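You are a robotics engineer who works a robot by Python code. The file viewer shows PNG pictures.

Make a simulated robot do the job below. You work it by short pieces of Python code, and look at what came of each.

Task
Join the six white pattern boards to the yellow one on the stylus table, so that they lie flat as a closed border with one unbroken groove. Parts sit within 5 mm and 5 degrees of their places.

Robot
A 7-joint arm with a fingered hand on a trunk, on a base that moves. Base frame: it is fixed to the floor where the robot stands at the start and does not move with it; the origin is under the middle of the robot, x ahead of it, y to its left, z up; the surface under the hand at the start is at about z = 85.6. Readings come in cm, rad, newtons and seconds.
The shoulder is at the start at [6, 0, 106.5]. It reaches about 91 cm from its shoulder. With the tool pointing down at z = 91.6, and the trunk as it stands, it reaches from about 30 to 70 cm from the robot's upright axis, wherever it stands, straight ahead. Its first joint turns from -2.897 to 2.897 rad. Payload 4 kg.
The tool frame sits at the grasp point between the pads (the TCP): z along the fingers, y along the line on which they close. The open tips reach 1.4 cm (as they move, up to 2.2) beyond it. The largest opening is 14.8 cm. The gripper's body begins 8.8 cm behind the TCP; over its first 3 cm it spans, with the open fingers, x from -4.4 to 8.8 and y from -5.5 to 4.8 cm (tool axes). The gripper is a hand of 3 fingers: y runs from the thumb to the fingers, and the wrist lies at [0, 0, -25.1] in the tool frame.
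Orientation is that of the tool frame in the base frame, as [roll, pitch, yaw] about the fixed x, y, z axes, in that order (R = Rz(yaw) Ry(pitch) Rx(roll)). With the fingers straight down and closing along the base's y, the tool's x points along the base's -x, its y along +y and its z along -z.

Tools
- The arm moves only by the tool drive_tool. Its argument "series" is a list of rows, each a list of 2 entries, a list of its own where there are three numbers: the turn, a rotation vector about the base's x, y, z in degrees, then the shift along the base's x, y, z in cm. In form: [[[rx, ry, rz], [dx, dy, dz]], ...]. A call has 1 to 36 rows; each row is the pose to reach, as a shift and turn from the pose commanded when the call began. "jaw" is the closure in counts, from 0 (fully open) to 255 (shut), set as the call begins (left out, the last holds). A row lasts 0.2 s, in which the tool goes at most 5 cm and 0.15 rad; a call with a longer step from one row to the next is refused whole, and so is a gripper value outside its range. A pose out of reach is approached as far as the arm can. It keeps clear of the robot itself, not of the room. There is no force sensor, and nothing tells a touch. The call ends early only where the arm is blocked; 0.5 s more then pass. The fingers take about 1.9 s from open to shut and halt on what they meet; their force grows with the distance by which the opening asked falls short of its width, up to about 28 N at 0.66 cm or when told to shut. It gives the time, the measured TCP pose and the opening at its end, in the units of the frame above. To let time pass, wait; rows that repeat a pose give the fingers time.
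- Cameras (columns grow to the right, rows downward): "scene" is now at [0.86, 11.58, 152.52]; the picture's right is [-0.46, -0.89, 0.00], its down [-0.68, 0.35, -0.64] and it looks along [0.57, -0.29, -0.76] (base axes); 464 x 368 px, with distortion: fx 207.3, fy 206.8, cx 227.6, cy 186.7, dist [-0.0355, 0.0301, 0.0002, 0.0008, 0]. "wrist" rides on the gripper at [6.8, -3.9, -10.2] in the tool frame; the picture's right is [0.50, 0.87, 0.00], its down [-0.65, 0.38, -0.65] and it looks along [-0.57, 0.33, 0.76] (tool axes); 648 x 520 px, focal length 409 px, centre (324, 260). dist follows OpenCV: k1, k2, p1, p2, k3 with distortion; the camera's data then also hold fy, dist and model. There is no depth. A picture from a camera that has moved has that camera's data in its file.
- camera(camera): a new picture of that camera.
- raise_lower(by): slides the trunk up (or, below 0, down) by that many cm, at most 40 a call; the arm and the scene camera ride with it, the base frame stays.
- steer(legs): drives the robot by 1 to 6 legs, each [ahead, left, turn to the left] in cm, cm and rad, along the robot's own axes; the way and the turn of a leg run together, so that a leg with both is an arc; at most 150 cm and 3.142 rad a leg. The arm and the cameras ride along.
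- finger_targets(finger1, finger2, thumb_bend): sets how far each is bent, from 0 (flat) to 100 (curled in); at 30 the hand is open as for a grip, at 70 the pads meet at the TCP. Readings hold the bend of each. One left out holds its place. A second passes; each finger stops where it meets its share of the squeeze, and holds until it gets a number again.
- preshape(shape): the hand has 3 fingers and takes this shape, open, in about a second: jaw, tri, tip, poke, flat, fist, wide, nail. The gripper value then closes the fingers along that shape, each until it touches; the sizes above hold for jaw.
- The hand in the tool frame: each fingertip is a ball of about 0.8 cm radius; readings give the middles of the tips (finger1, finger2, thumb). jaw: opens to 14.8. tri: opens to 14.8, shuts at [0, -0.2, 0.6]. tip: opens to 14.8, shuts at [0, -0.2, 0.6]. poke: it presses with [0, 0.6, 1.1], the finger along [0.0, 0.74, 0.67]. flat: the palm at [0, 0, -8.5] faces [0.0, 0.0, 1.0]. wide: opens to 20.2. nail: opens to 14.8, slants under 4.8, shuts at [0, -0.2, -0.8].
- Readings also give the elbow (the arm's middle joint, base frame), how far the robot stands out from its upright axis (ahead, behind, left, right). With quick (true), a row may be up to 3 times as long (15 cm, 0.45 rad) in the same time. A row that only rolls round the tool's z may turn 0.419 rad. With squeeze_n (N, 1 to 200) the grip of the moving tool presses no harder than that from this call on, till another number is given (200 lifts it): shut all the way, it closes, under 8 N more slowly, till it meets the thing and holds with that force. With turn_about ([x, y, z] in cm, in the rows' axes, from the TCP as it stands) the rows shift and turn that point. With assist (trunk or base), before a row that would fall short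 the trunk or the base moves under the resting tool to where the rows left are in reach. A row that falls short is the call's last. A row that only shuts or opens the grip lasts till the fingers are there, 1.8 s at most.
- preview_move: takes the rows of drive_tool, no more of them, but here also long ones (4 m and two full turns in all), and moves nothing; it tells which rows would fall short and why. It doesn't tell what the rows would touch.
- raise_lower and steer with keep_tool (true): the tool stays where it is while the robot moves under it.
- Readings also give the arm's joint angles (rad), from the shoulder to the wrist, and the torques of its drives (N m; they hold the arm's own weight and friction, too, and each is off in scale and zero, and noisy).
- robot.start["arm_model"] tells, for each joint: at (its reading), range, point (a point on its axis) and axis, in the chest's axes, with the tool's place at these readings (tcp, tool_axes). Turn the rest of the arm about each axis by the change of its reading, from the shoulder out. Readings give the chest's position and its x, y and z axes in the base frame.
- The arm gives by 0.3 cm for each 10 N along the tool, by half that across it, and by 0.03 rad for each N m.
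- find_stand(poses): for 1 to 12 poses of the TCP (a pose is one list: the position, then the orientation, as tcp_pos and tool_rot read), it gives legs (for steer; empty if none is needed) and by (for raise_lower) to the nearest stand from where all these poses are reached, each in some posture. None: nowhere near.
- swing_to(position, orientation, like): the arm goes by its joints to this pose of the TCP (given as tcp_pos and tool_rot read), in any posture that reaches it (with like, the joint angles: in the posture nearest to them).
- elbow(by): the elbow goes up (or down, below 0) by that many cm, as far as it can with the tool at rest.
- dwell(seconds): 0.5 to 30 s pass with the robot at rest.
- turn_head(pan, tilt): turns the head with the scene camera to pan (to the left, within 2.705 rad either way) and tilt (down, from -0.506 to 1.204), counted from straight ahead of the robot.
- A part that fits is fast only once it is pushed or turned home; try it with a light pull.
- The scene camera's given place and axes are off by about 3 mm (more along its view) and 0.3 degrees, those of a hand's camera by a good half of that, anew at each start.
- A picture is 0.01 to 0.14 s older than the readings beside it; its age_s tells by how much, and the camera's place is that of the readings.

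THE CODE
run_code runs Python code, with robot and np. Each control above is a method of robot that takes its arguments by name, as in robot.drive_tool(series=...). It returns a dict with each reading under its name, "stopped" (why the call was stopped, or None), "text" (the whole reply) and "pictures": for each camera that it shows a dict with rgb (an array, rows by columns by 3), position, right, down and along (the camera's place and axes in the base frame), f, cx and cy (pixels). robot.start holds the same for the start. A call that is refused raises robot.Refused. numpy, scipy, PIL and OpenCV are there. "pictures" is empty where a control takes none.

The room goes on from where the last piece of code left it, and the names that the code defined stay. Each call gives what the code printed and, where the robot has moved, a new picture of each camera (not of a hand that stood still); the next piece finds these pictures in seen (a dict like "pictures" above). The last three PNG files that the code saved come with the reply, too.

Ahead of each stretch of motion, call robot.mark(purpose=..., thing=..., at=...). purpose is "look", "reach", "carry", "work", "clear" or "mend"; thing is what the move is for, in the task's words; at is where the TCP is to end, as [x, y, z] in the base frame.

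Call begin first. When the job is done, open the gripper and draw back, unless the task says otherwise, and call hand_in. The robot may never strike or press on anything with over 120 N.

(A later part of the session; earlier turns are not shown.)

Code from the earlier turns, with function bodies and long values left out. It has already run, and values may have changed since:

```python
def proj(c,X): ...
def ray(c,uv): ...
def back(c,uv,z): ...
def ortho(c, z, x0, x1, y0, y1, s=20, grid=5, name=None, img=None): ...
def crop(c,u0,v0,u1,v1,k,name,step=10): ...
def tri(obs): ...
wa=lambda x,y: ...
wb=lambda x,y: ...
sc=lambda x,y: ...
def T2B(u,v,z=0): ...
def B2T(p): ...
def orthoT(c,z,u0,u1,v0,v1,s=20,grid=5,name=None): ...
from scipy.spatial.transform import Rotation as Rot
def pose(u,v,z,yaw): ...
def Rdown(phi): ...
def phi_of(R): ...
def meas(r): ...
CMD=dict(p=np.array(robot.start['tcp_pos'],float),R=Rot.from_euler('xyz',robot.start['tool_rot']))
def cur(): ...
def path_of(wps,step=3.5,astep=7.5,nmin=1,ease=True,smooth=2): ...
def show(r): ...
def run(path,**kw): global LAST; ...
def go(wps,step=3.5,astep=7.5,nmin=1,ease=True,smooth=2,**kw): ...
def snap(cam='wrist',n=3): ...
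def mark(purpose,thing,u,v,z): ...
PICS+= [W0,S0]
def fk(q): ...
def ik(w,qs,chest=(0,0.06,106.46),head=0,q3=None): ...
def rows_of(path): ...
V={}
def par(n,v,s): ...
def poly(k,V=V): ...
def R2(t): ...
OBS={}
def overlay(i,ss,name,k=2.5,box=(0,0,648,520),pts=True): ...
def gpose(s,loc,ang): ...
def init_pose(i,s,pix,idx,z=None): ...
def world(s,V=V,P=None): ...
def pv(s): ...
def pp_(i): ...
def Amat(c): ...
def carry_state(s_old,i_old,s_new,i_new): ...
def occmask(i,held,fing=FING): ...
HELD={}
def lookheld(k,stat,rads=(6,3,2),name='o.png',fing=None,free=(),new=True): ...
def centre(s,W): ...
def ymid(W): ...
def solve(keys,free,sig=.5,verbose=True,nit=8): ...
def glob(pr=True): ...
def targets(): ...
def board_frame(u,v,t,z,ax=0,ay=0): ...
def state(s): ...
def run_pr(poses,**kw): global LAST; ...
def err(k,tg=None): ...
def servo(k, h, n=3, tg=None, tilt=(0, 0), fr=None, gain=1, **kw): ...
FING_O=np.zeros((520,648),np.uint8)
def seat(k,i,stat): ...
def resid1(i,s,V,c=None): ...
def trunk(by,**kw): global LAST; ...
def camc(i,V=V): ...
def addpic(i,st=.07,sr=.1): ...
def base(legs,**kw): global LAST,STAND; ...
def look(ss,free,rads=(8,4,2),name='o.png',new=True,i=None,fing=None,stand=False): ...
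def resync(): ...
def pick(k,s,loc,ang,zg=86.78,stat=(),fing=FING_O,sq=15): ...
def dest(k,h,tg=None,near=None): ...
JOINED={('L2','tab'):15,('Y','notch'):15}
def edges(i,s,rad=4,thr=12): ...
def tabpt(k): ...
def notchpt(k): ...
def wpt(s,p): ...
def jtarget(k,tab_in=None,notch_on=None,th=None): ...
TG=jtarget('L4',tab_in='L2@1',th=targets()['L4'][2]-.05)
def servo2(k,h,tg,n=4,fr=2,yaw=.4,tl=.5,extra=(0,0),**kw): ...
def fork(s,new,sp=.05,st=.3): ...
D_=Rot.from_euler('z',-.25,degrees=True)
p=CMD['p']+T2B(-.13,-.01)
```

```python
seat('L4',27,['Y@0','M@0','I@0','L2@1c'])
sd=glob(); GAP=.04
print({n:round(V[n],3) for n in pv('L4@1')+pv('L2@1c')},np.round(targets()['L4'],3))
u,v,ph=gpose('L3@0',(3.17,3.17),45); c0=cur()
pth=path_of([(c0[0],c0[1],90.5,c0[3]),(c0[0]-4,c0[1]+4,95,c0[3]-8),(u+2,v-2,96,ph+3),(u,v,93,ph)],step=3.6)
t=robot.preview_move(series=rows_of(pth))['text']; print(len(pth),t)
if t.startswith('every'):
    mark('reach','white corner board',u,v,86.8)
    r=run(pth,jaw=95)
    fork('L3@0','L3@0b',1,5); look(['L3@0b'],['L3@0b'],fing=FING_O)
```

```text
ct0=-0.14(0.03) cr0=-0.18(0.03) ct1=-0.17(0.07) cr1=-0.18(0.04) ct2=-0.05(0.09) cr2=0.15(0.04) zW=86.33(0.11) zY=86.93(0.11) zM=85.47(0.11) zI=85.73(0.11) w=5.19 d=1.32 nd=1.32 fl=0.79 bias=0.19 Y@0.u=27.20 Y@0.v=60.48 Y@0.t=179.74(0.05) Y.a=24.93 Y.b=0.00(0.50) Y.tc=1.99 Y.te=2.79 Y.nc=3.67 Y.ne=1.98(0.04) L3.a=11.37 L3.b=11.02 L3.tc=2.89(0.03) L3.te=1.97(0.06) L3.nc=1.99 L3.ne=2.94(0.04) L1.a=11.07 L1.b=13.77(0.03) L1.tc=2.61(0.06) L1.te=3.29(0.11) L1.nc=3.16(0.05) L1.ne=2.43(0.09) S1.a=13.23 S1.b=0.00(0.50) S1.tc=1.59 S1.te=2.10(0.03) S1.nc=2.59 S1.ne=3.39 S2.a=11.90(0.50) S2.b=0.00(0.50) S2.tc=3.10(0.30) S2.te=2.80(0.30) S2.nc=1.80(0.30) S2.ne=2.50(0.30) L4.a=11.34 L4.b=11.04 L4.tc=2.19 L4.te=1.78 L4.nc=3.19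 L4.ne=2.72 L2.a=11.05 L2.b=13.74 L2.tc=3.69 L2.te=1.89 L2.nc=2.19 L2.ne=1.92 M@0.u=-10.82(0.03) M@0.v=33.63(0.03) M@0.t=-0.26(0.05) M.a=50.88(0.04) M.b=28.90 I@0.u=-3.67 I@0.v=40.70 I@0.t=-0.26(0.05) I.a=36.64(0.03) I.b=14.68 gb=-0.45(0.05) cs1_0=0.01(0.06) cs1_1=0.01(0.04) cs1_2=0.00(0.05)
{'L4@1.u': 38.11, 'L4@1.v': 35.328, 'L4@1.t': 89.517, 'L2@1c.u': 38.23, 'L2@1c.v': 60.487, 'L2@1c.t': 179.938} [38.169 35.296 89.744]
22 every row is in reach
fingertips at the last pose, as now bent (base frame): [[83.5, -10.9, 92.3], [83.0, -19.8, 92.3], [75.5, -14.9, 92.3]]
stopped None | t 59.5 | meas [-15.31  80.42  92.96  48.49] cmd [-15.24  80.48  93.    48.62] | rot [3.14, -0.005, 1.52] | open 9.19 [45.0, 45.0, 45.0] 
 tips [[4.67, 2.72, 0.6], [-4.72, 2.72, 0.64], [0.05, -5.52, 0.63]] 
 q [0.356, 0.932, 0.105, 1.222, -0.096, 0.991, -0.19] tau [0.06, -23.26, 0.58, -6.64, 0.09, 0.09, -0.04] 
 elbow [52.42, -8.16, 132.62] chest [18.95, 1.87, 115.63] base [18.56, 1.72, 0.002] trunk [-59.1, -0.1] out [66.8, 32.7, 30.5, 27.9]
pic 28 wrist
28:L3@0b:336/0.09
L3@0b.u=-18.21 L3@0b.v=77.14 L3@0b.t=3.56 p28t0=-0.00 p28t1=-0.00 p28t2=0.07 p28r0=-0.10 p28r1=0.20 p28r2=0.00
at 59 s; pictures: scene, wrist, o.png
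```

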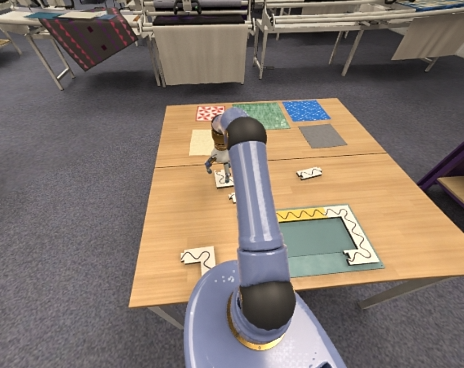

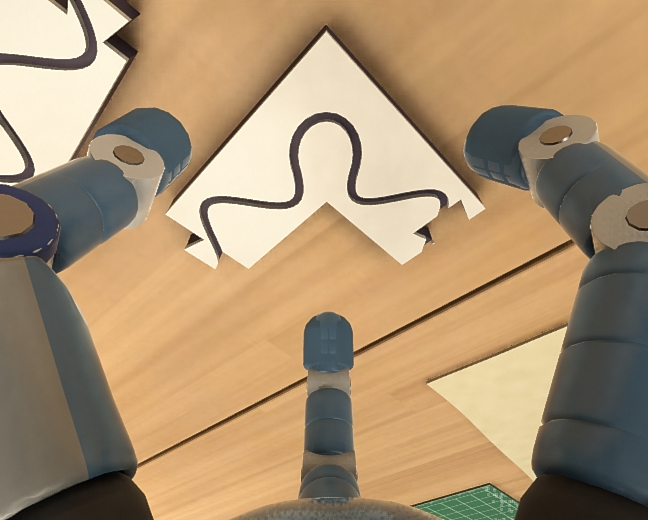

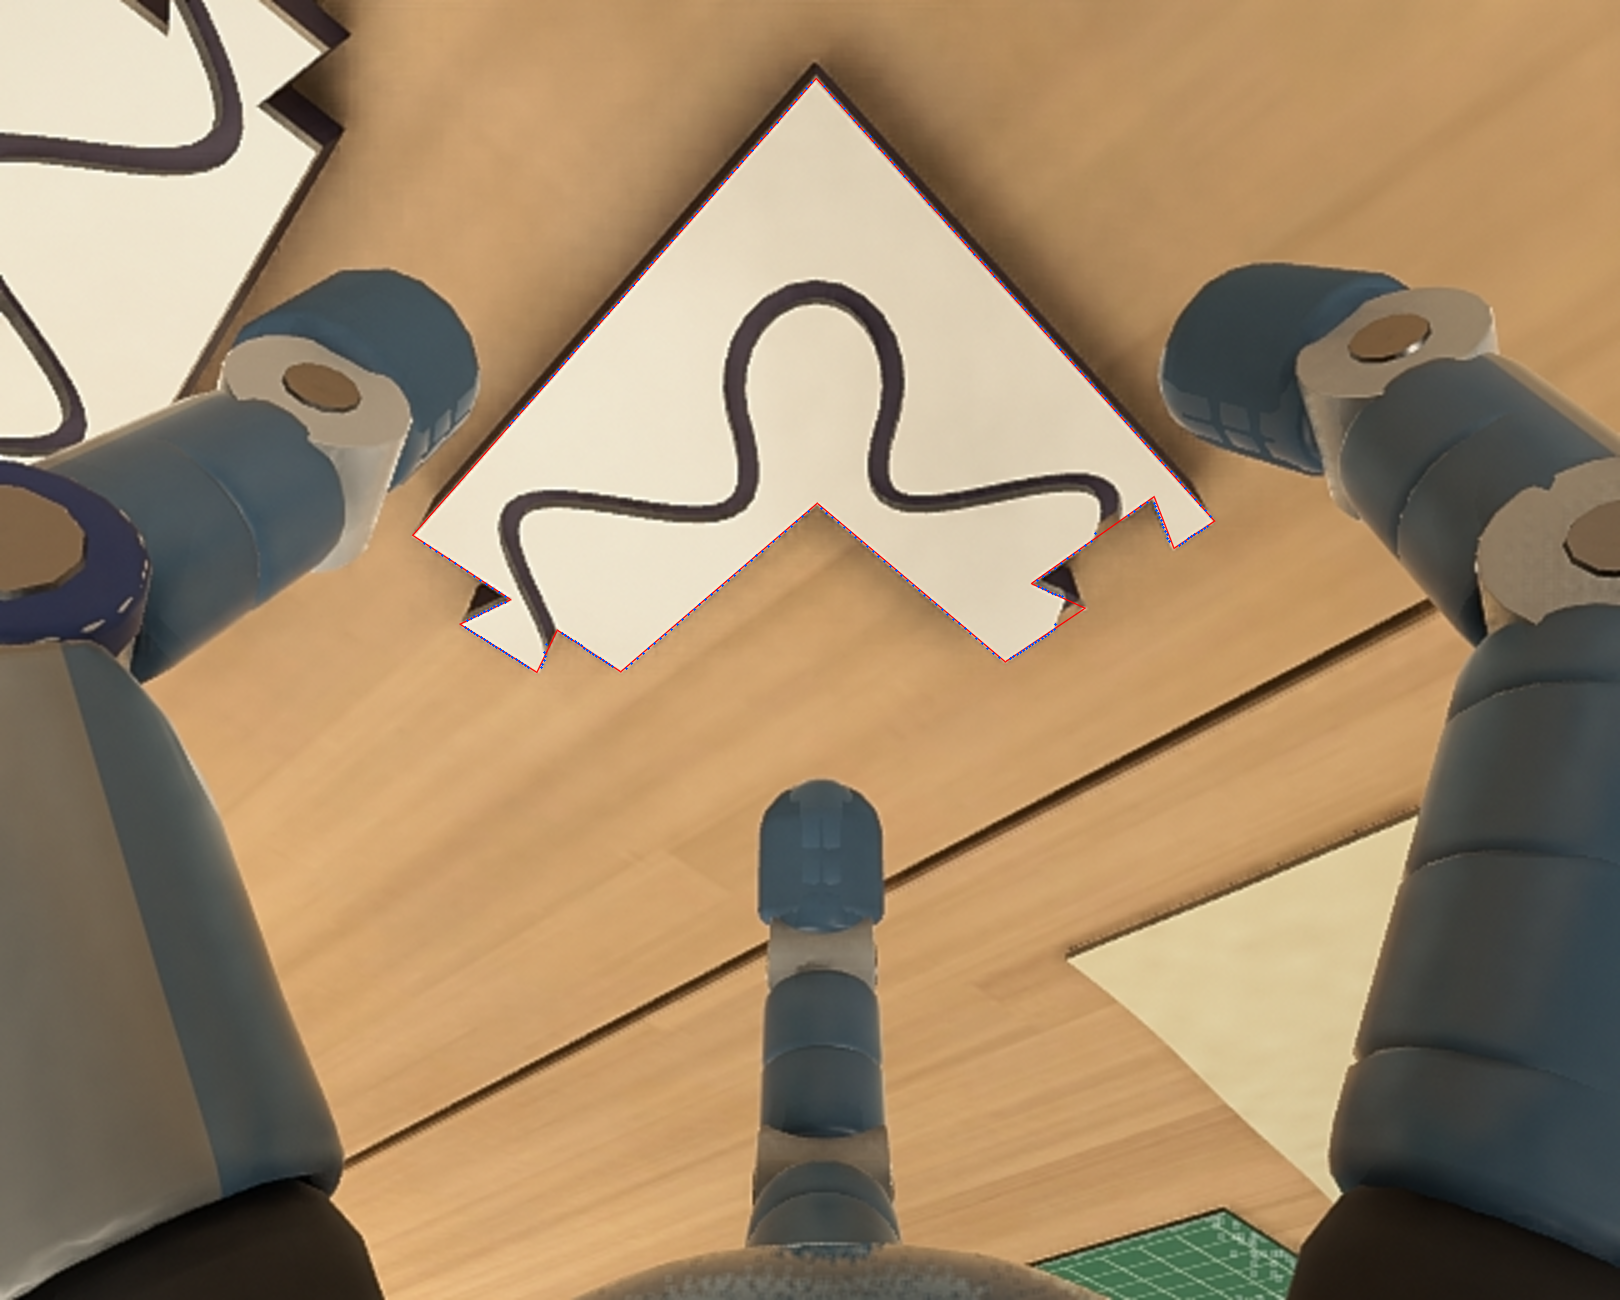

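```python
ok=pick('L3','L3@0b',(3.17,3.17),45,zg=86.82)
if ok:
    sd=glob(False)
    for k in list(OBS):
        if k[1].startswith('L3'): edges(*k,rad=3)
    sd=glob(); overlay(HELD['L3'][1],[HELD['L3'][0]],'o.png',k=3.6,box=(110,220,550,400))
```

```text
stopped None | t 60.8 | meas [-15.36  80.8   88.71  48.49] cmd [-15.25  80.5   88.8   48.56] | rot [3.139, -0.005, 1.52] | open 9.19 [45.0, 45.0, 45.0] 
 tips [[4.67, 2.72, 0.6], [-4.72, 2.72, 0.64], [0.05, -5.52, 0.63]] 
 q [0.353, 1.011, 0.099, 1.211, -0.099, 0.925, -0.19] tau [-0.42, -24.41, 0.31, -6.44, 0.03, 0.06, 0.08] 
 elbow [53.67, -8.15, 130.03] chest [18.97, 1.87, 115.63] base [18.57, 1.72, 0.002] trunk [-59.1, -0.1] out [67.1, 32.7, 30.5, 27.9]
pic 29 wrist
29:L3@0b:392/0.08
L3@0b.u=-18.11 L3@0b.v=77.25 L3@0b.t=3.68 p29t0=-0.00 p29t1=0.00 p29t2=0.01 p29r0=-0.16 p29r1=0.17 p29r2=-0.00
stopped None | t 61.9 | meas [-15.04  80.46  86.67  48.49] cmd [-15.07  80.41  86.82  48.56] | rot [3.139, -0.005, 1.52] | open 9.19 [45.0, 45.0, 45.0] 
 tips [[4.67, 2.72, 0.6], [-4.72, 2.72, 0.64], [0.05, -5.52, 0.63]] 
 q [0.356, 1.04, 0.096, 1.22, -0.101, 0.885, -0.194] tau [0.08, -23.34, 0.29, -6.92, 0.01, 0.07, -0.02] 
 elbow [54.03, -8.49, 129.65] chest [18.97, 1.87, 115.63] base [18.57, 1.72, 0.002] trunk [-59.1, -0.1] out [66.7, 32.7, 30.5, 27.9]
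stopped None | t 63.6 | meas [-15.04  80.49  86.63  48.49] cmd [-15.07  80.41  86.82  48.56] | rot [3.139, -0.005, 1.52] | open 6.24 [53.0, 54.0, 53.0] 
 tips [[3.36, 2.02, 0.59], [-3.22, 1.89, 0.62], [0.02, -3.87, 0.5]] 
 q [0.356, 1.042, 0.096, 1.22, -0.101, 0.885, -0.194] tau [-0.08, -24.04, 0.24, -6.54, 0.01, 0.05, 0.04] 
 elbow [53.85, -8.16, 129.42] chest [18.98, 1.87, 115.63] base [18.57, 1.72, 0.002] trunk [-59.1, -0.1] out [66.7, 32.7, 30.5, 27.9]
pic 30 wrist
30:L3@h30:324/0.07
L3@h30.u=-18.17(0.07) L3@h30.v=77.16(0.07) L3@h30.t=3.42(0.10) L3@h30.z=86.19(0.07) L3@h30.ax=-0.17(0.11) L3@h30.ay=0.10(0.12) p30t0=0.00(0.07) p30t1=-0.00(0.07) p30t2=0.00(0.07) p30r0=-0.00(0.10) p30r1=-0.00(0.10) p30r2=0.00(0.10)
ct0=-0.13(0.03) cr0=-0.18(0.03) ct1=-0.16(0.07) cr1=-0.19(0.04) ct2=-0.05(0.08) cr2=0.14(0.04) zW=86.33(0.11) zY=86.93(0.11) zM=85.47(0.11) zI=85.73(0.11) w=5.19 d=1.32 nd=1.32 fl=0.79 bias=0.19 Y@0.u=27.21 Y@0.v=60.48 Y@0.t=179.74(0.05) Y.a=24.93 Y.b=0.00(0.50) Y.tc=1.99 Y.te=2.79 Y.nc=3.67 Y.ne=1.98(0.04) L3.a=11.34 L3.b=11.03 L3.tc=2.89 L3.te=1.97 L3.nc=2.00 L3.ne=2.92 L1.a=11.06 L1.b=13.77(0.03) L1.tc=2.60(0.06) L1.te=3.29(0.11) L1.nc=3.16(0.05) L1.ne=2.44(0.09) S1.a=13.23 S1.b=0.00(0.50) S1.tc=1.59 S1.te=2.10(0.03) S1.nc=2.59 S1.ne=3.39 S2.a=11.90(0.50) S2.b=0.00(0.50) S2.tc=3.10(0.30) S2.te=2.80(0.30) S2.nc=1.80(0.30) S2.ne=2.50(0.30) L4.a=11.34 L4.b=11.04 L4.tc=2.19 L4.te=1.78 L4.nc=3.19 L4.ne=2.72 L2.a=11.05 L2.b=13.74 L2.tc=3.69 L2.te=1.89 L2.nc=2.19 L2.ne=1.92 M@0.u=-10.82(0.03) M@0.v=33.63(0.03) M@0.t=-0.26(0.05) M.a=50.88(0.04) M.b=28.90 I@0.u=-3.68 I@0.v=40.70 I@0.t=-0.26(0.05) I.a=36.64(0.03) I.b=14.68 gb=-0.44(0.05) cs1_0=0.01(0.06) cs1_1=0.01(0.04) cs1_2=0.00(0.05)
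at 64 s; pictures: scene, wrist, o.png
```

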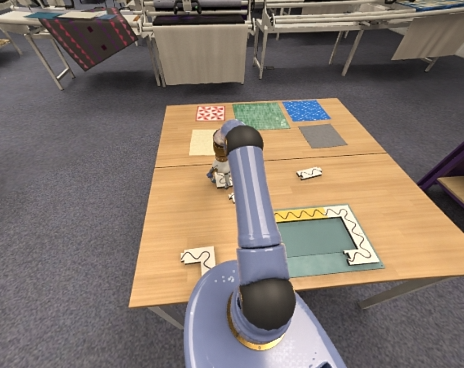

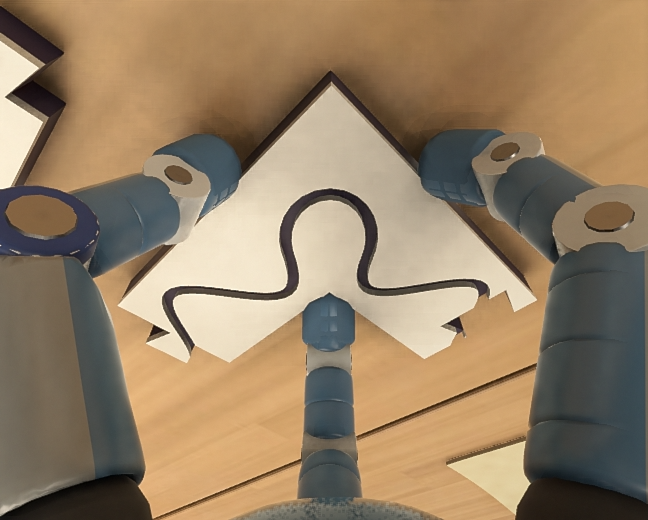

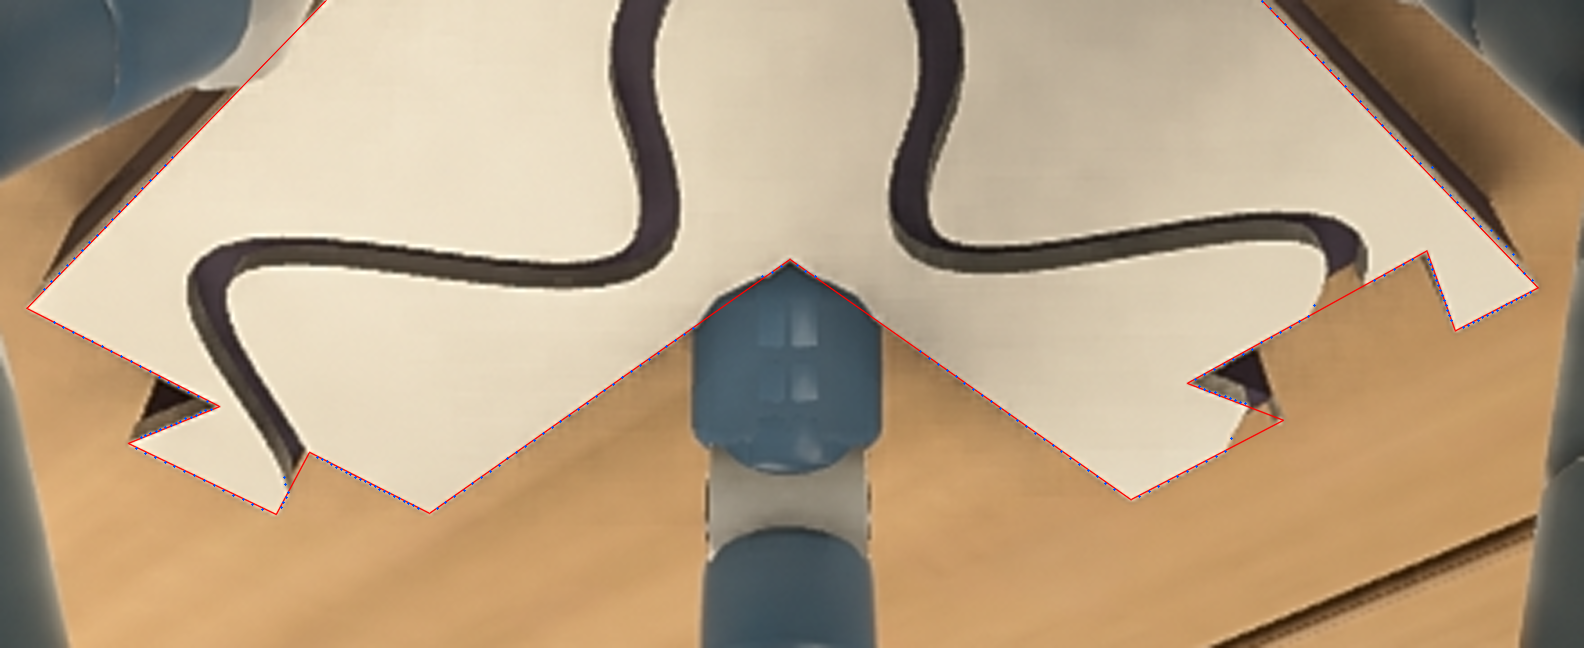

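```python
TG=jtarget('L3',notch_on='Y@0'); print(np.round(TG,3),np.round(targets()['L3'],3))
D=dest('L3',2.3,TG); D=(D[0]-.17,D[1]+.17,D[2],D[3]); c0=cur(); print(D)
pth=path_of([(c0[0],c0[1],89.7,c0[3]),(c0[0]+1,c0[1]-3,92,c0[3]-10),(D[0]-.5,D[1]+2,91.8,D[3]+6),D],step=2.5)
t=robot.preview_move(series=rows_of(pth))['text']; print(len(pth),t)
if t.startswith('every'):
    mark('carry','white corner board',D[0],D[1],87.4)
    r=run(pth)
    ST=['Y@0','M@0','I@0','L2@1c','L4@1']
    lookheld('L3',ST,rads=(8,4,2)); err('L3',TG)
```

```text
[ -8.798  60.661 269.742] [ -8.806  60.646 269.742]
(np.float64(-5.924881336540166), np.float64(57.52125998455916), np.float64(89.84156356313277), np.float64(-45.09602212728467))
17 every row is in reach
fingertips at the last pose, as now bent (base frame): [[59.0, -17.9, 89.2], [52.5, -17.0, 89.1], [56.3, -11.6, 89.2]]
stopped None | t 67.5 | meas [ -5.79  57.55  89.77 -45.25] cmd [ -5.92  57.52  89.84 -45.1 ] | rot [3.139, -0.001, -0.116] | open 5.98 [54.0, 54.0, 54.0] 
 tips [[3.24, 1.96, 0.56], [-3.22, 1.89, 0.62], [0.06, -3.7, 0.5]] 
 q [0.269, 0.52, -0.276, 2.234, 0.332, 0.422, 0.873] tau [0.05, -14.47, -0.46, -4.27, 0.08, 0.11, -0.03] 
 elbow [43.86, -4.17, 143.0] chest [18.95, 1.87, 115.63] base [18.57, 1.72, 0.002] trunk [-59.1, -0.1] out [46.8, 32.7, 30.5, 27.9]
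pic 31 wrist
31:L3@h31:315/0.07 31:Y@0:43/0.07 31:M@0:162/0.06 31:I@0:77/0.12
L3@h31.u=-8.80(0.01) L3@h31.v=60.84(0.01) L3@h31.t=-91.31(0.04) L3@h31.z=89.56(0.02) L3@h31.ax=-0.16(0.07) L3@h31.ay=-0.07(0.07) p31t0=-0.04(0.01) p31t1=-0.05(0.02) p31t2=0.07(0.02) p31r0=-0.02(0.04) p31r1=-0.07(0.04) p31r2=0.04(0.04)
  tab: off [-0.222  0.132] above seat 2.6
  notch: off [-0.042 -0.009] above seat 2.62
  mid: off [-0.058  0.128] above seat 2.63
  angle off -1.05 tilt [-0.16 -0.07]
at 67 s; pictures: scene, wrist, o.png
```

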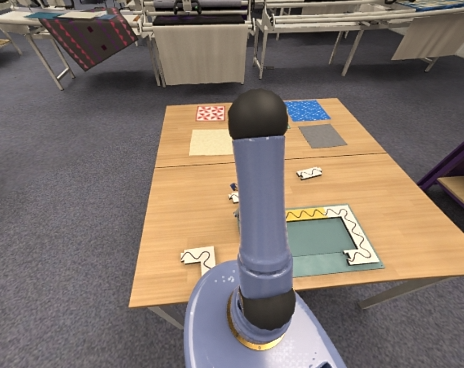

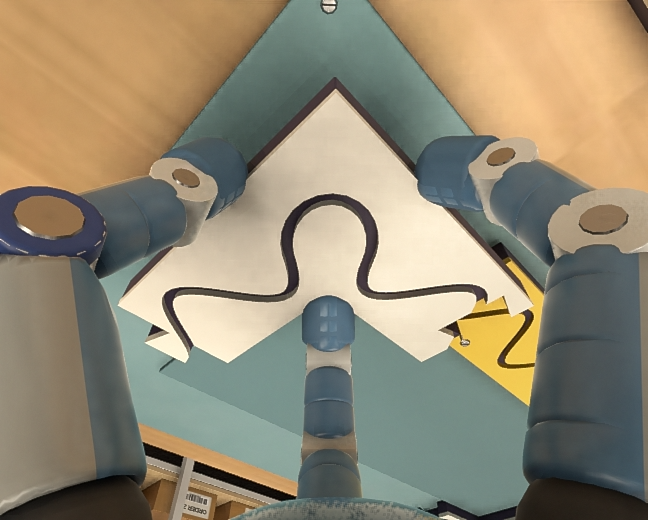

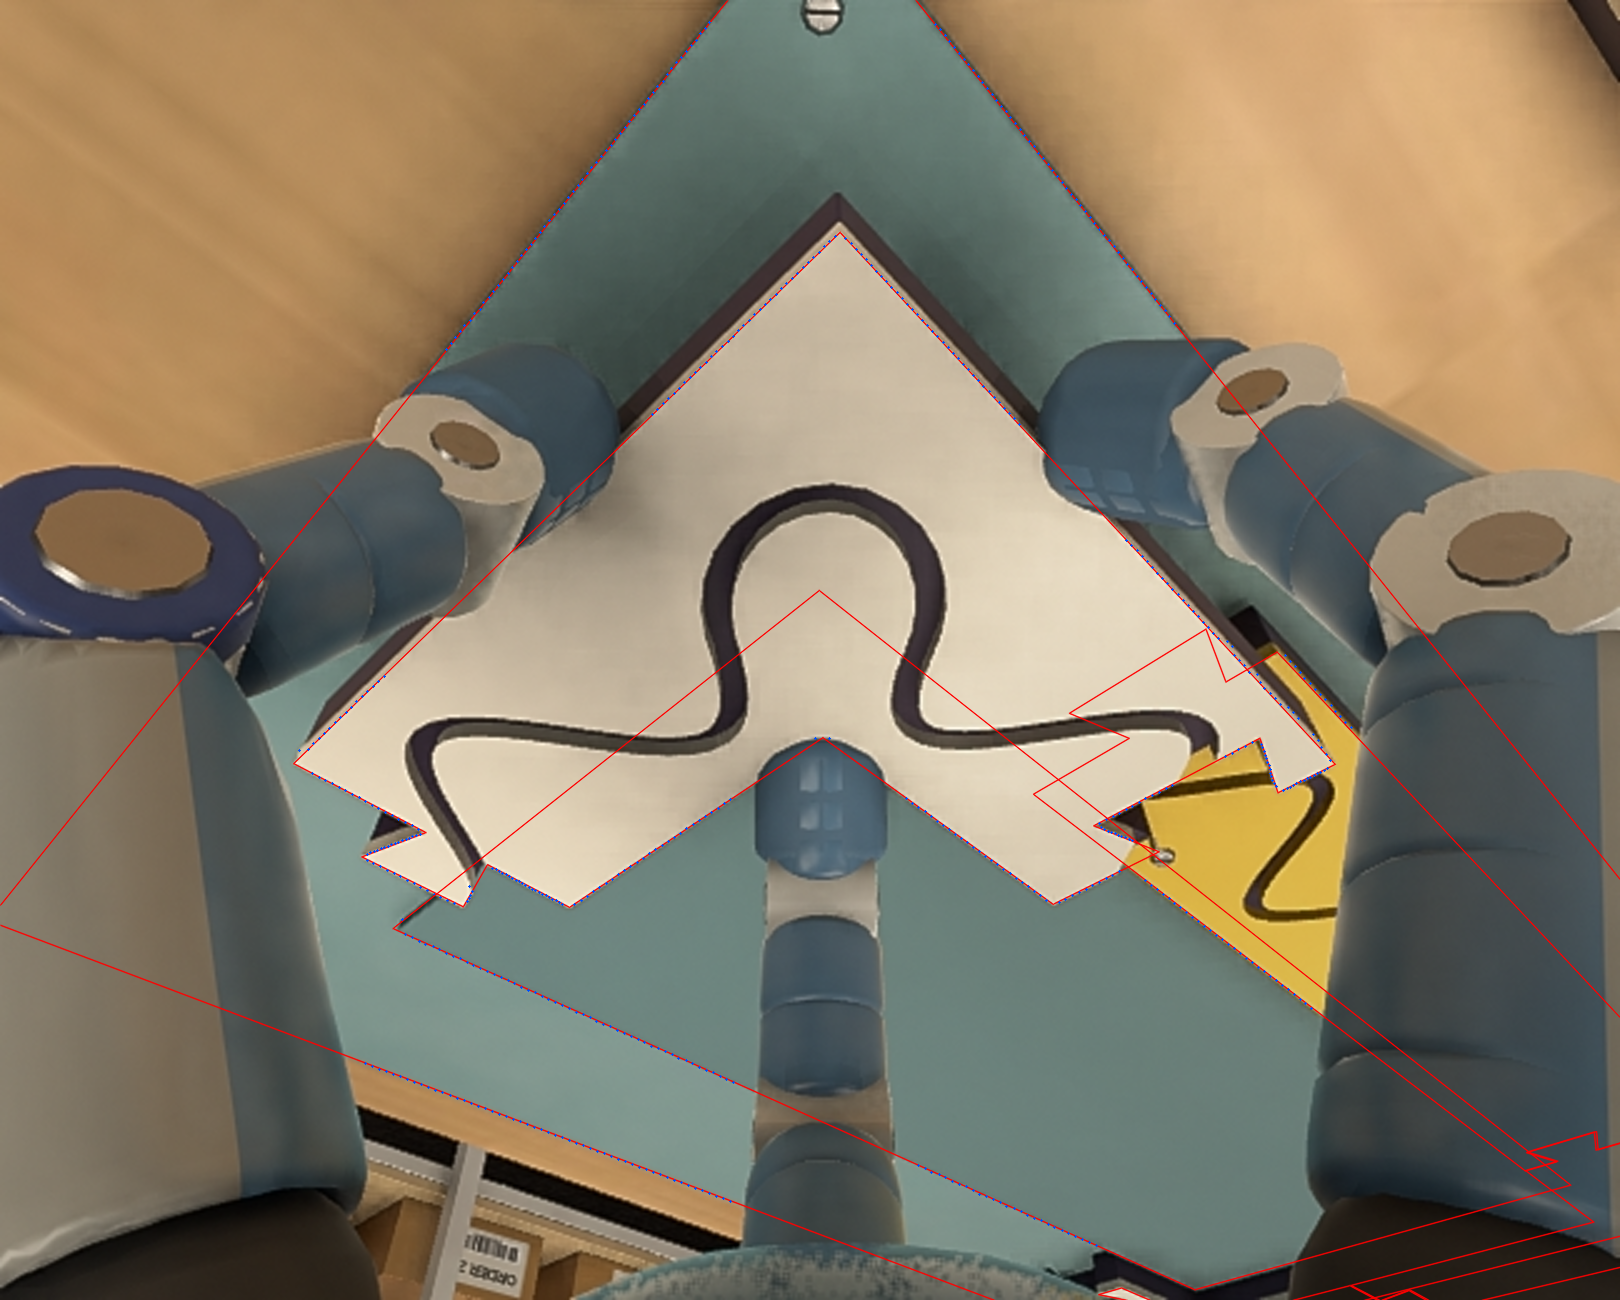

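```python
ST=['Y@0','M@0','I@0']
servo2('L3',1.75,TG,n=3,fr=2,yaw=1,tl=.5)
lookheld('L3',ST,rads=(8,4,2),name=None); err('L3',TG)
```

```text
stopped None | t 68.6 | meas [ -5.91  57.52  88.92 -44.39] cmd [ -5.86  57.39  88.97 -44.05] | rot [3.14, 0.001, -0.101] | open 5.98 [54.0, 54.0, 54.0] 
 tips [[3.24, 1.96, 0.56], [-3.22, 1.89, 0.62], [0.06, -3.7, 0.5]] 
 q [0.286, 0.546, -0.253, 2.236, 0.342, 0.394, 0.848] tau [0.03, -14.88, -0.67, -4.2, 0.06, 0.15, 0.01] 
 elbow [44.31, -4.9, 142.13] chest [18.96, 1.87, 115.63] base [18.56, 1.72, 0.002] trunk [-59.1, -0.1] out [46.7, 32.7, 30.5, 27.9]
pic 32 wrist
32:L3@h32:315/0.06 32:Y@0:37/0.03 32:M@0:158/0.06 32:I@0:79/0.12
L3@h32.u=-8.88(0.01) L3@h32.v=60.73(0.00) L3@h32.t=-90.45(0.05) L3@h32.z=88.56(0.02) L3@h32.ax=0.07(0.07) L3@h32.ay=-0.35(0.07) p32t0=-0.04(0.01) p32t1=-0.04(0.01) p32t2=0.09(0.02) p32r0=-0.04(0.04) p32r1=-0.11(0.03) p32r2=0.04(0.04)
  tab: off [-0.126  0.056] above seat 1.64
  notch: off [-0.092  0.031] above seat 1.58
  mid: off [-0.095  0.056] above seat 1.63
  angle off -0.19 tilt [ 0.07 -0.35]
at 69 s; pictures: scene, wrist
```

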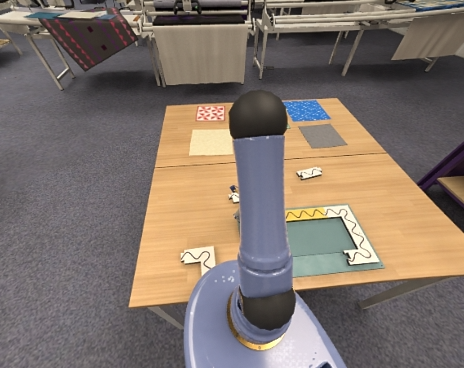

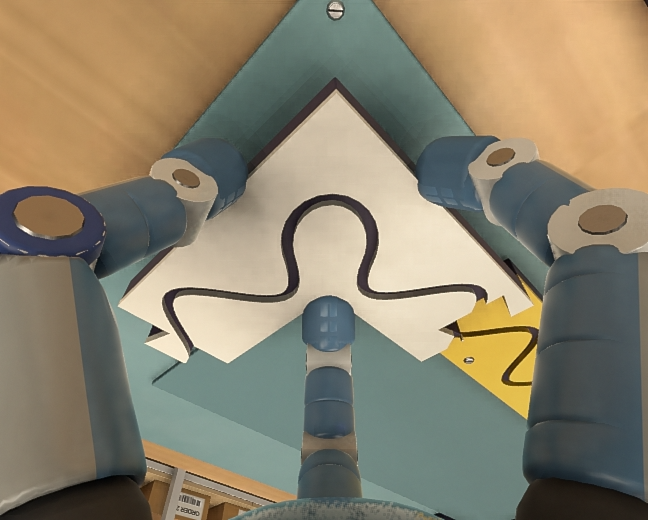

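```python
servo2('L3',1.0,TG,n=4,fr=1,yaw=.7,tl=.3)
lookheld('L3',ST,rads=(8,4,2),name=None); err('L3',TG)
crop(PICS[-1],390,240,560,400,7,'a.png')
```

```text
stopped None | t 69.8 | meas [ -5.82  57.52  88.4  -44.39] cmd [ -5.77  57.34  88.34 -43.91] | rot [3.14, 0.001, -0.101] | open 6.01 [54.0, 54.0, 54.0] 
 tips [[3.23, 1.98, 0.53], [-3.22, 1.89, 0.62], [0.06, -3.7, 0.5]] 
 q [0.298, 0.562, -0.243, 2.236, 0.351, 0.379, 0.838] tau [0.1, -16.17, -0.81, -3.53, 0.03, 0.07, 0.02] 
 elbow [44.36, -5.3, 142.15] chest [18.96, 1.87, 115.63] base [18.57, 1.72, 0.002] trunk [-59.1, -0.1] out [46.6, 32.7, 30.5, 27.9]
pic 33 wrist
33:L3@h33:322/0.07 33:Y@0:36/0.03 33:M@0:156/0.07 33:I@0:70/0.11
L3@h33.u=-8.77(0.01) L3@h33.v=60.67(0.00) L3@h33.t=-90.11(0.05) L3@h33.z=87.98(0.02) L3@h33.ax=0.11(0.06) L3@h33.ay=-0.50(0.07) p33t0=-0.04(0.01) p33t1=-0.02(0.01) p33t2=-0.01(0.02) p33r0=0.04(0.05) p33r1=-0.06(0.03) p33r2=0.05(0.04)
  tab: off [0.057 0.014] above seat 1.07
  notch: off [0.031 0.034] above seat 0.98
  mid: off [0.033 0.015] above seat 1.05
  angle off 0.15 tilt [ 0.11 -0.5 ]
at 70 s; pictures: scene, wrist, a.png
```

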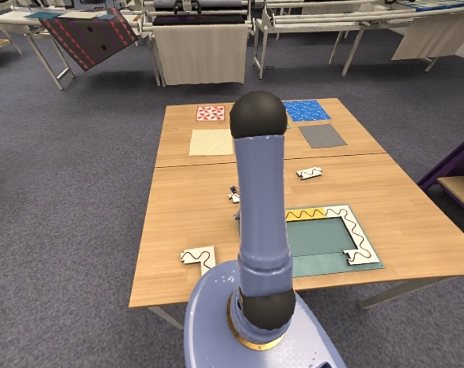

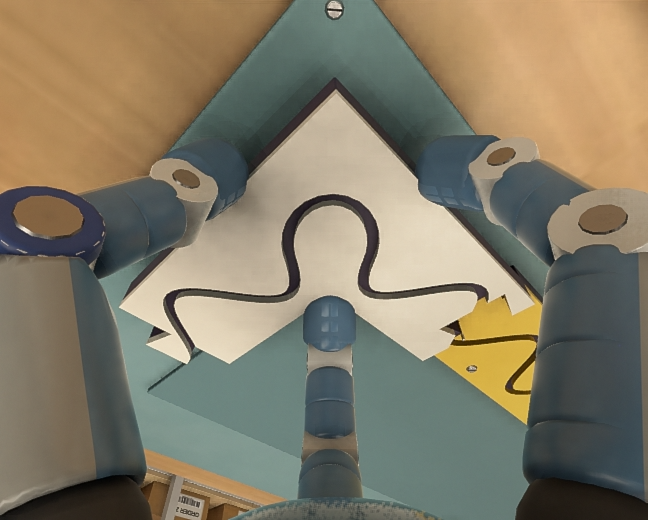

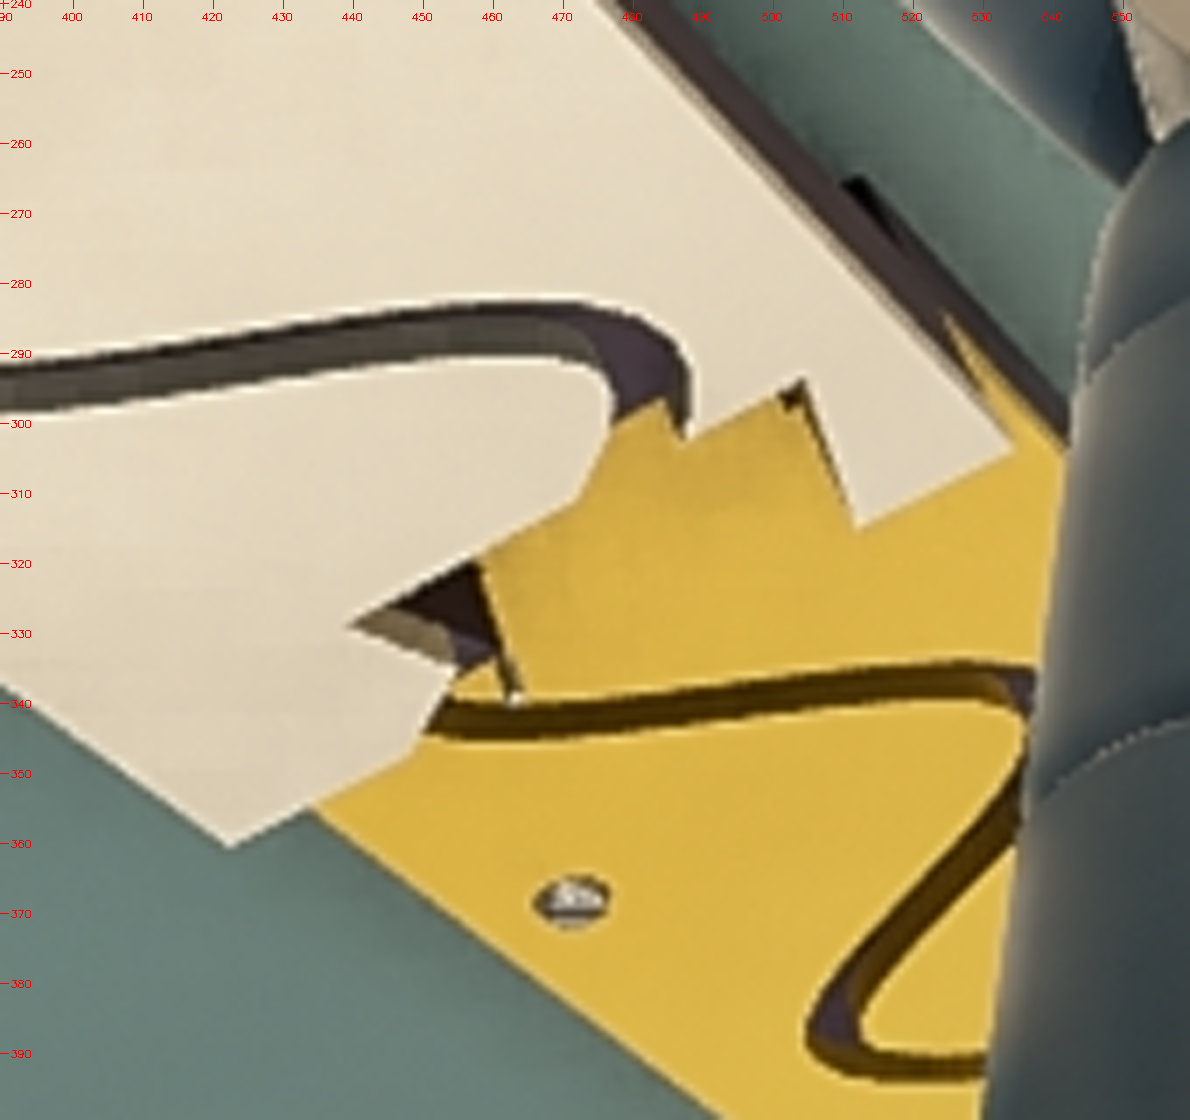

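```python
def heights(k):
    X=world(HELD[k][0]); return X[:,2].min()-V['zY'],X[:,2].max()-V['zY']
servo2('L3',.08,TG,n=4,fr=2,yaw=.5,tl=.5)
lookheld('L3',ST,rads=(8,4,2),name=None); err('L3',TG); print(heights('L3'))
if heights('L3')[1]<.22:
    mark('clear','white corner board',*cur()[:2],93)
    run_pr([(CMD['p']+[0,0,.06],CMD['R'])],jaw=105)
    JOINED[('L3','notch')]=JOINED[('Y','tab')]=len(PICS)
    s,i=lookheld('L3',ST,rads=(8,4,2),fing=FING_O); err('L3',TG)
crop(PICS[-1],390,240,560,400,7,'a.png')
```

```text
stopped None | t 70.9 | meas [ -5.88  57.55  87.42 -43.87] cmd [ -5.8   57.32  87.37 -43.99] | rot [3.132, 0.003, -0.092] | open 6.01 [54.0, 54.0, 54.0] 
 tips [[3.23, 1.98, 0.53], [-3.22, 1.89, 0.62], [0.06, -3.7, 0.5]] 
 q [0.298, 0.586, -0.236, 2.238, 0.354, 0.351, 0.833] tau [-0.24, -16.21, -0.8, -3.59, 0.04, -0.06, -0.02] 
 elbow [45.64, -5.21, 141.77] chest [18.98, 1.86, 115.63] base [18.57, 1.72, 0.002] trunk [-59.1, -0.1] out [46.6, 32.7, 30.5, 27.9]
pic 34 wrist
34:L3@h34:322/0.06 34:Y@0:38/0.04 34:M@0:143/0.06 34:I@0:55/0.10
L3@h34.u=-8.80(0.01) L3@h34.v=60.58(0.00) L3@h34.t=-89.64(0.05) L3@h34.z=87.05(0.02) L3@h34.ax=0.22(0.06) L3@h34.ay=0.03(0.08) p34t0=0.03(0.01) p34t1=-0.10(0.02) p34t2=0.05(0.02) p34r0=-0.02(0.06) p34r1=-0.07(0.03) p34r2=0.05(0.05)
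  tab: off [ 0.124 -0.047] above seat 0.16
  notch: off [0.016 0.035] above seat 0.12
  mid: off [ 0.027 -0.046] above seat 0.12
  angle off 0.62 tilt [0.22 0.03]
(np.float64(0.11038311796639277), np.float64(0.16167661571317637))
stopped None | t 72.3 | meas [ -5.71  57.46  87.5  -43.87] cmd [ -5.8   57.32  87.43 -43.99] | rot [3.132, 0.003, -0.092] | open 8.59 [47.0, 47.0, 46.0] 
 tips [[4.4, 2.61, 0.63], [-4.41, 2.55, 0.59], [-0.07, -5.13, 0.57]] 
 q [0.3, 0.585, -0.237, 2.236, 0.353, 0.354, 0.831] tau [-0.02, -15.16, -0.62, -3.47, 0.03, 0.08, 0.03] 
 elbow [45.03, -5.32, 141.6] chest [18.96, 1.87, 115.63] base [18.56, 1.72, 0.002] trunk [-59.1, -0.1] out [46.5, 32.7, 30.5, 27.9]
pic 35 wrist
35:L3@h35:380/0.06 35:Y@0:58/0.04 35:M@0:150/0.09 35:I@0:57/0.11
L3@h35.u=-8.78(0.00) L3@h35.v=60.60(0.00) L3@h35.t=-89.88(0.03) L3@h35.z=86.93(0.01) L3@h35.ax=-0.05(0.06) L3@h35.ay=-0.03(0.08) p35t0=0.05(0.01) p35t1=0.03(0.01) p35t2=0.03(0.02) p35r0=-0.04(0.04) p35r1=-0.03(0.03) p35r2=0.09(0.02)
  tab: off [ 0.099 -0.044] above seat -0.01
  notch: off [0.033 0.006] above seat -0.01
  mid: off [ 0.04  -0.043] above seat -0.0
  angle off 0.38 tilt [-0.05 -0.03]
at 72 s; pictures: scene, wrist, o.png, a.png
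```

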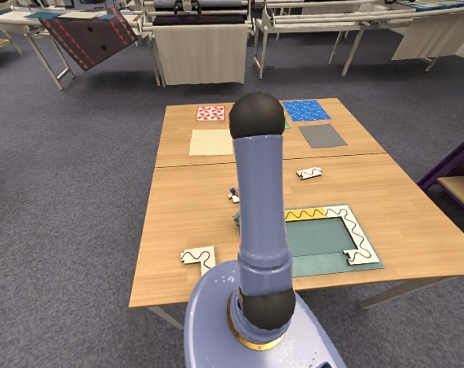

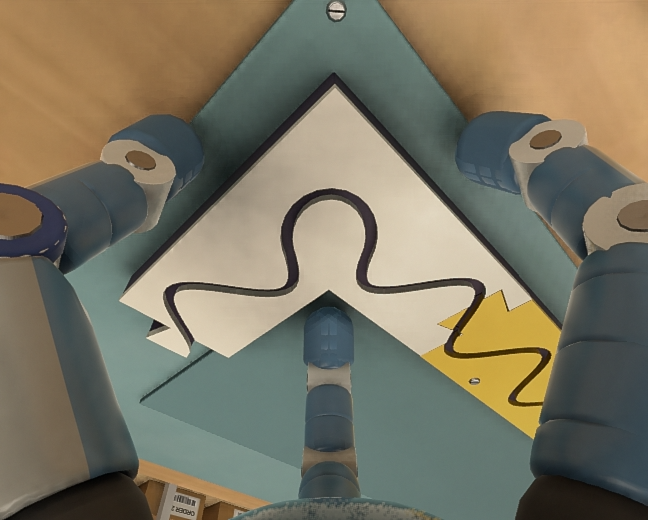

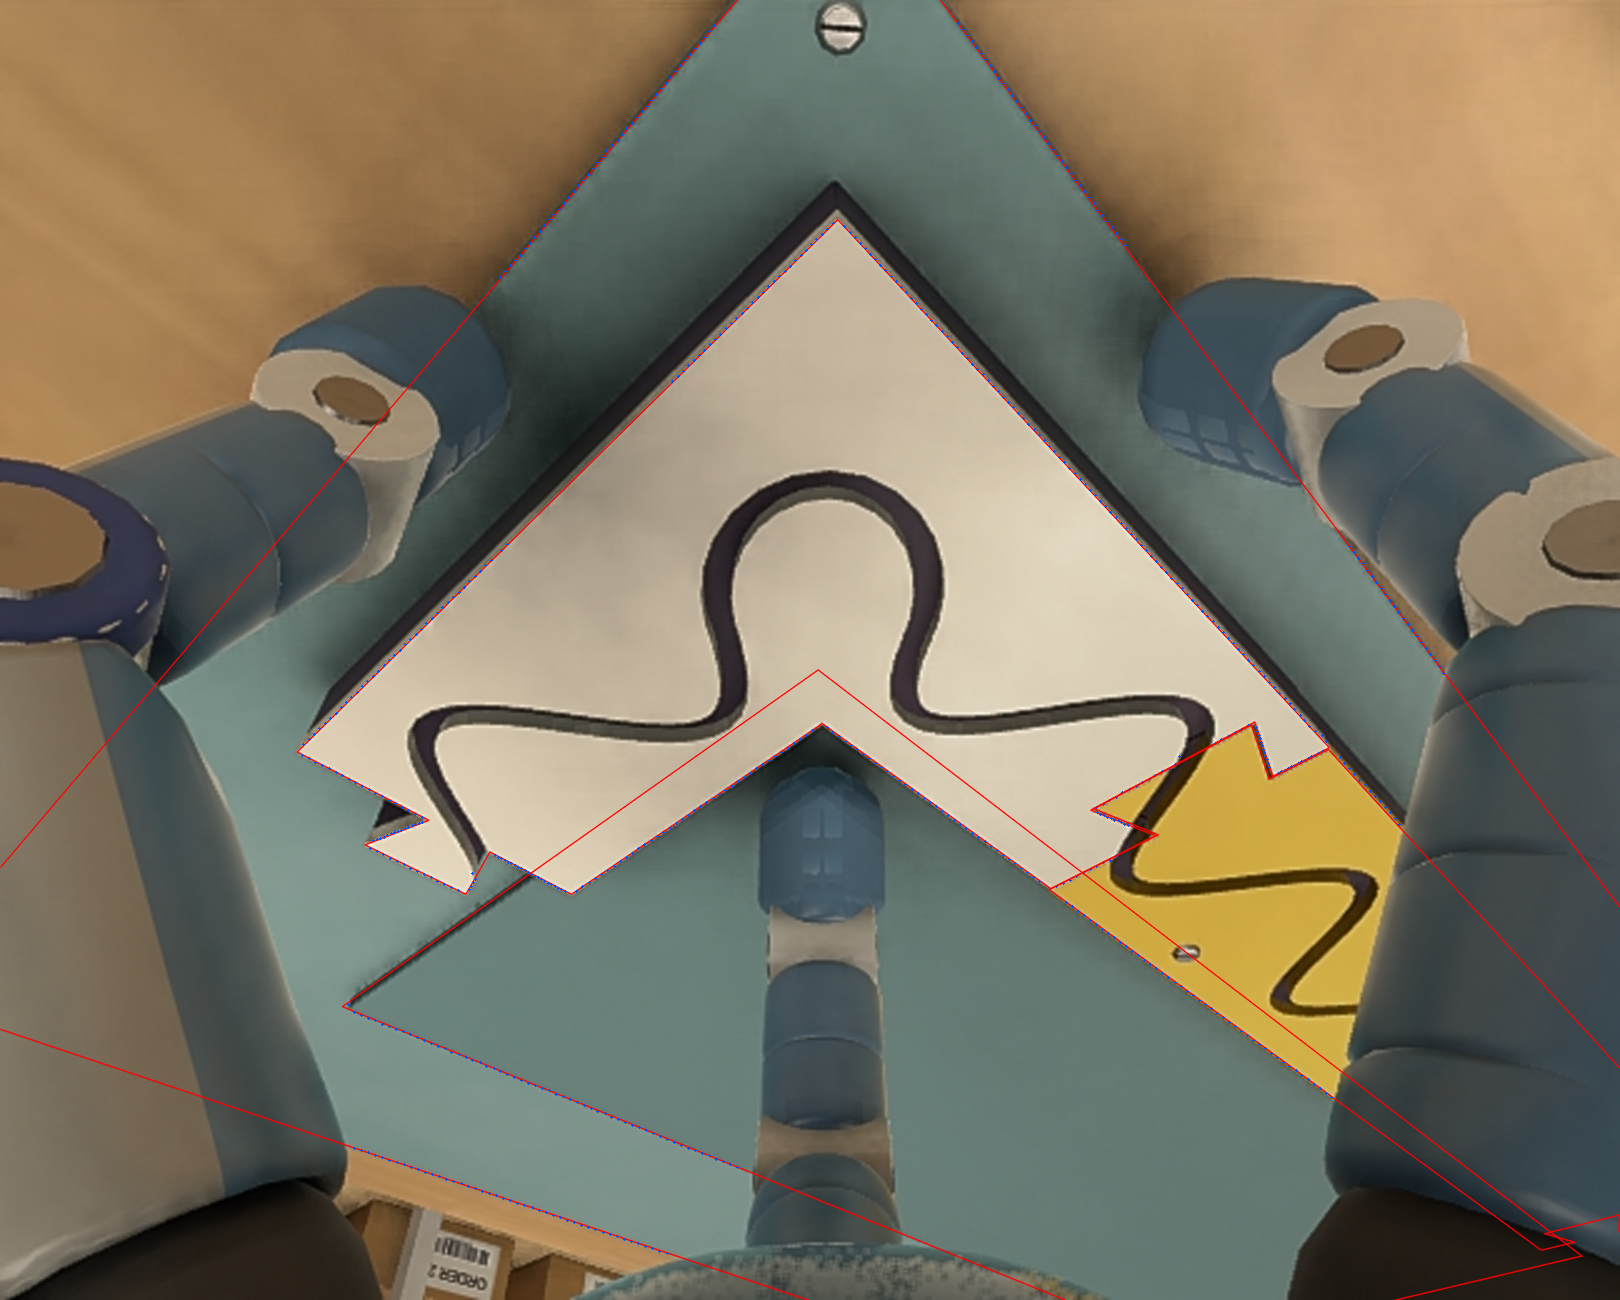

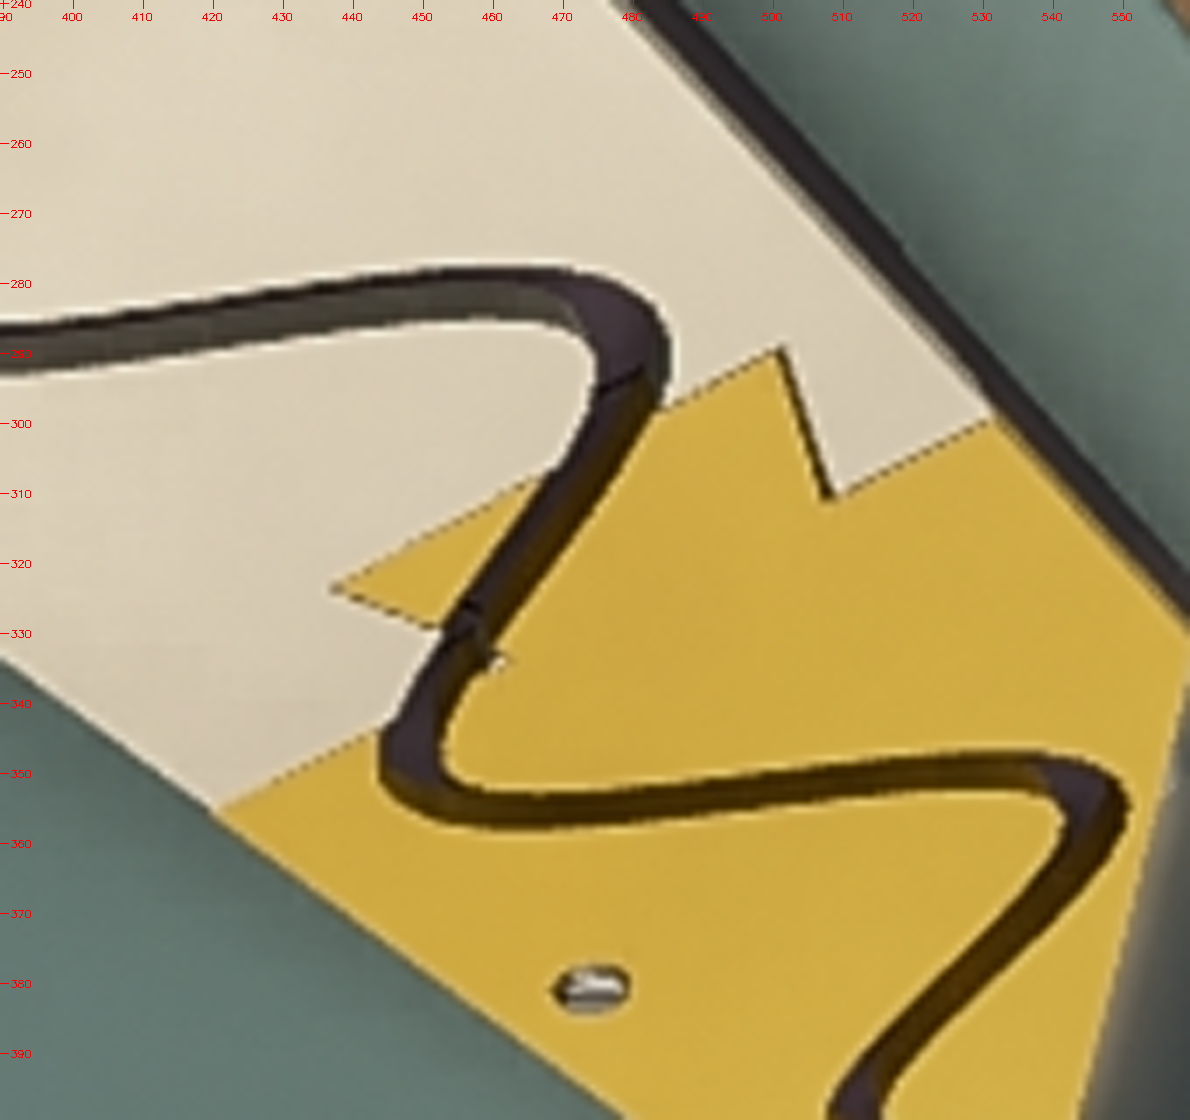

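```python
seat('L3',35,ST); sd=glob(False); print({n:round(V[n],3) for n in pv('L3@1')},np.round(targets()['L3'],3))
c0=cur()
mark('clear','white corner board',c0[0],c0[1]+3,97)
r=go([(c0[0],c0[1],91,c0[3]),(c0[0]+1,c0[1]+4,97,c0[3]+20)],step=2.5)
mark('reach','white straight board',28,82.5,86.8)
d=T2B(24.7,-.8); r=base([[float(d[0]),float(d[1]),0]])
resync()
S=snap('scene'); orthoT(S,86.33,10,50,65,95,s=30,name='s.png')
```

```text
{'L3@1.u': -8.788, 'L3@1.v': 60.599, 'L3@1.t': -89.888} [ -8.806  60.647 269.737]
stopped None | t 74.2 | meas [ -4.91  61.52  97.04 -24.16] cmd [ -4.8   61.32  97.   -23.99] | rot [3.138, -0.005, 0.252] | open 8.59 [47.0, 47.0, 46.0] 
 tips [[4.4, 2.61, 0.63], [-4.41, 2.55, 0.59], [-0.07, -5.13, 0.57]] 
 q [0.291, 0.41, -0.269, 2.073, 0.173, 0.672, 0.644] tau [-0.48, -14.99, -0.71, -5.7, -0.02, 0.13, 0.09] 
 elbow [40.59, -3.8, 144.9] chest [18.96, 1.87, 115.63] base [18.57, 1.72, 0.002] trunk [-59.1, -0.1] out [48.4, 32.7, 30.5, 27.9]
stopped None | t 76.4 | meas [ 18.69  60.94  96.98 -23.99] cmd [ 19.1   60.63  96.93 -23.93] | rot [3.139, -0.007, 0.255] | open 8.59 [47.0, 47.0, 46.0] 
 tips [[4.4, 2.61, 0.63], [-4.41, 2.55, 0.59], [-0.07, -5.13, 0.57]] 
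 q [0.293, 0.41, -0.269, 2.075, 0.175, 0.67, 0.644] tau [-0.54, -14.57, -0.85, -5.52, -0.03, 0.1, 0.08] 
 elbow [31.02, -25.63, 145.13] chest [9.58, -20.17, 115.56] base [9.45, -19.94, 0.003] trunk [-59.1, -0.1] out [48.4, 32.6, 31.9, 31.7]
pic 36 scene
at 76 s; pictures: scene, wrist, s.png
```

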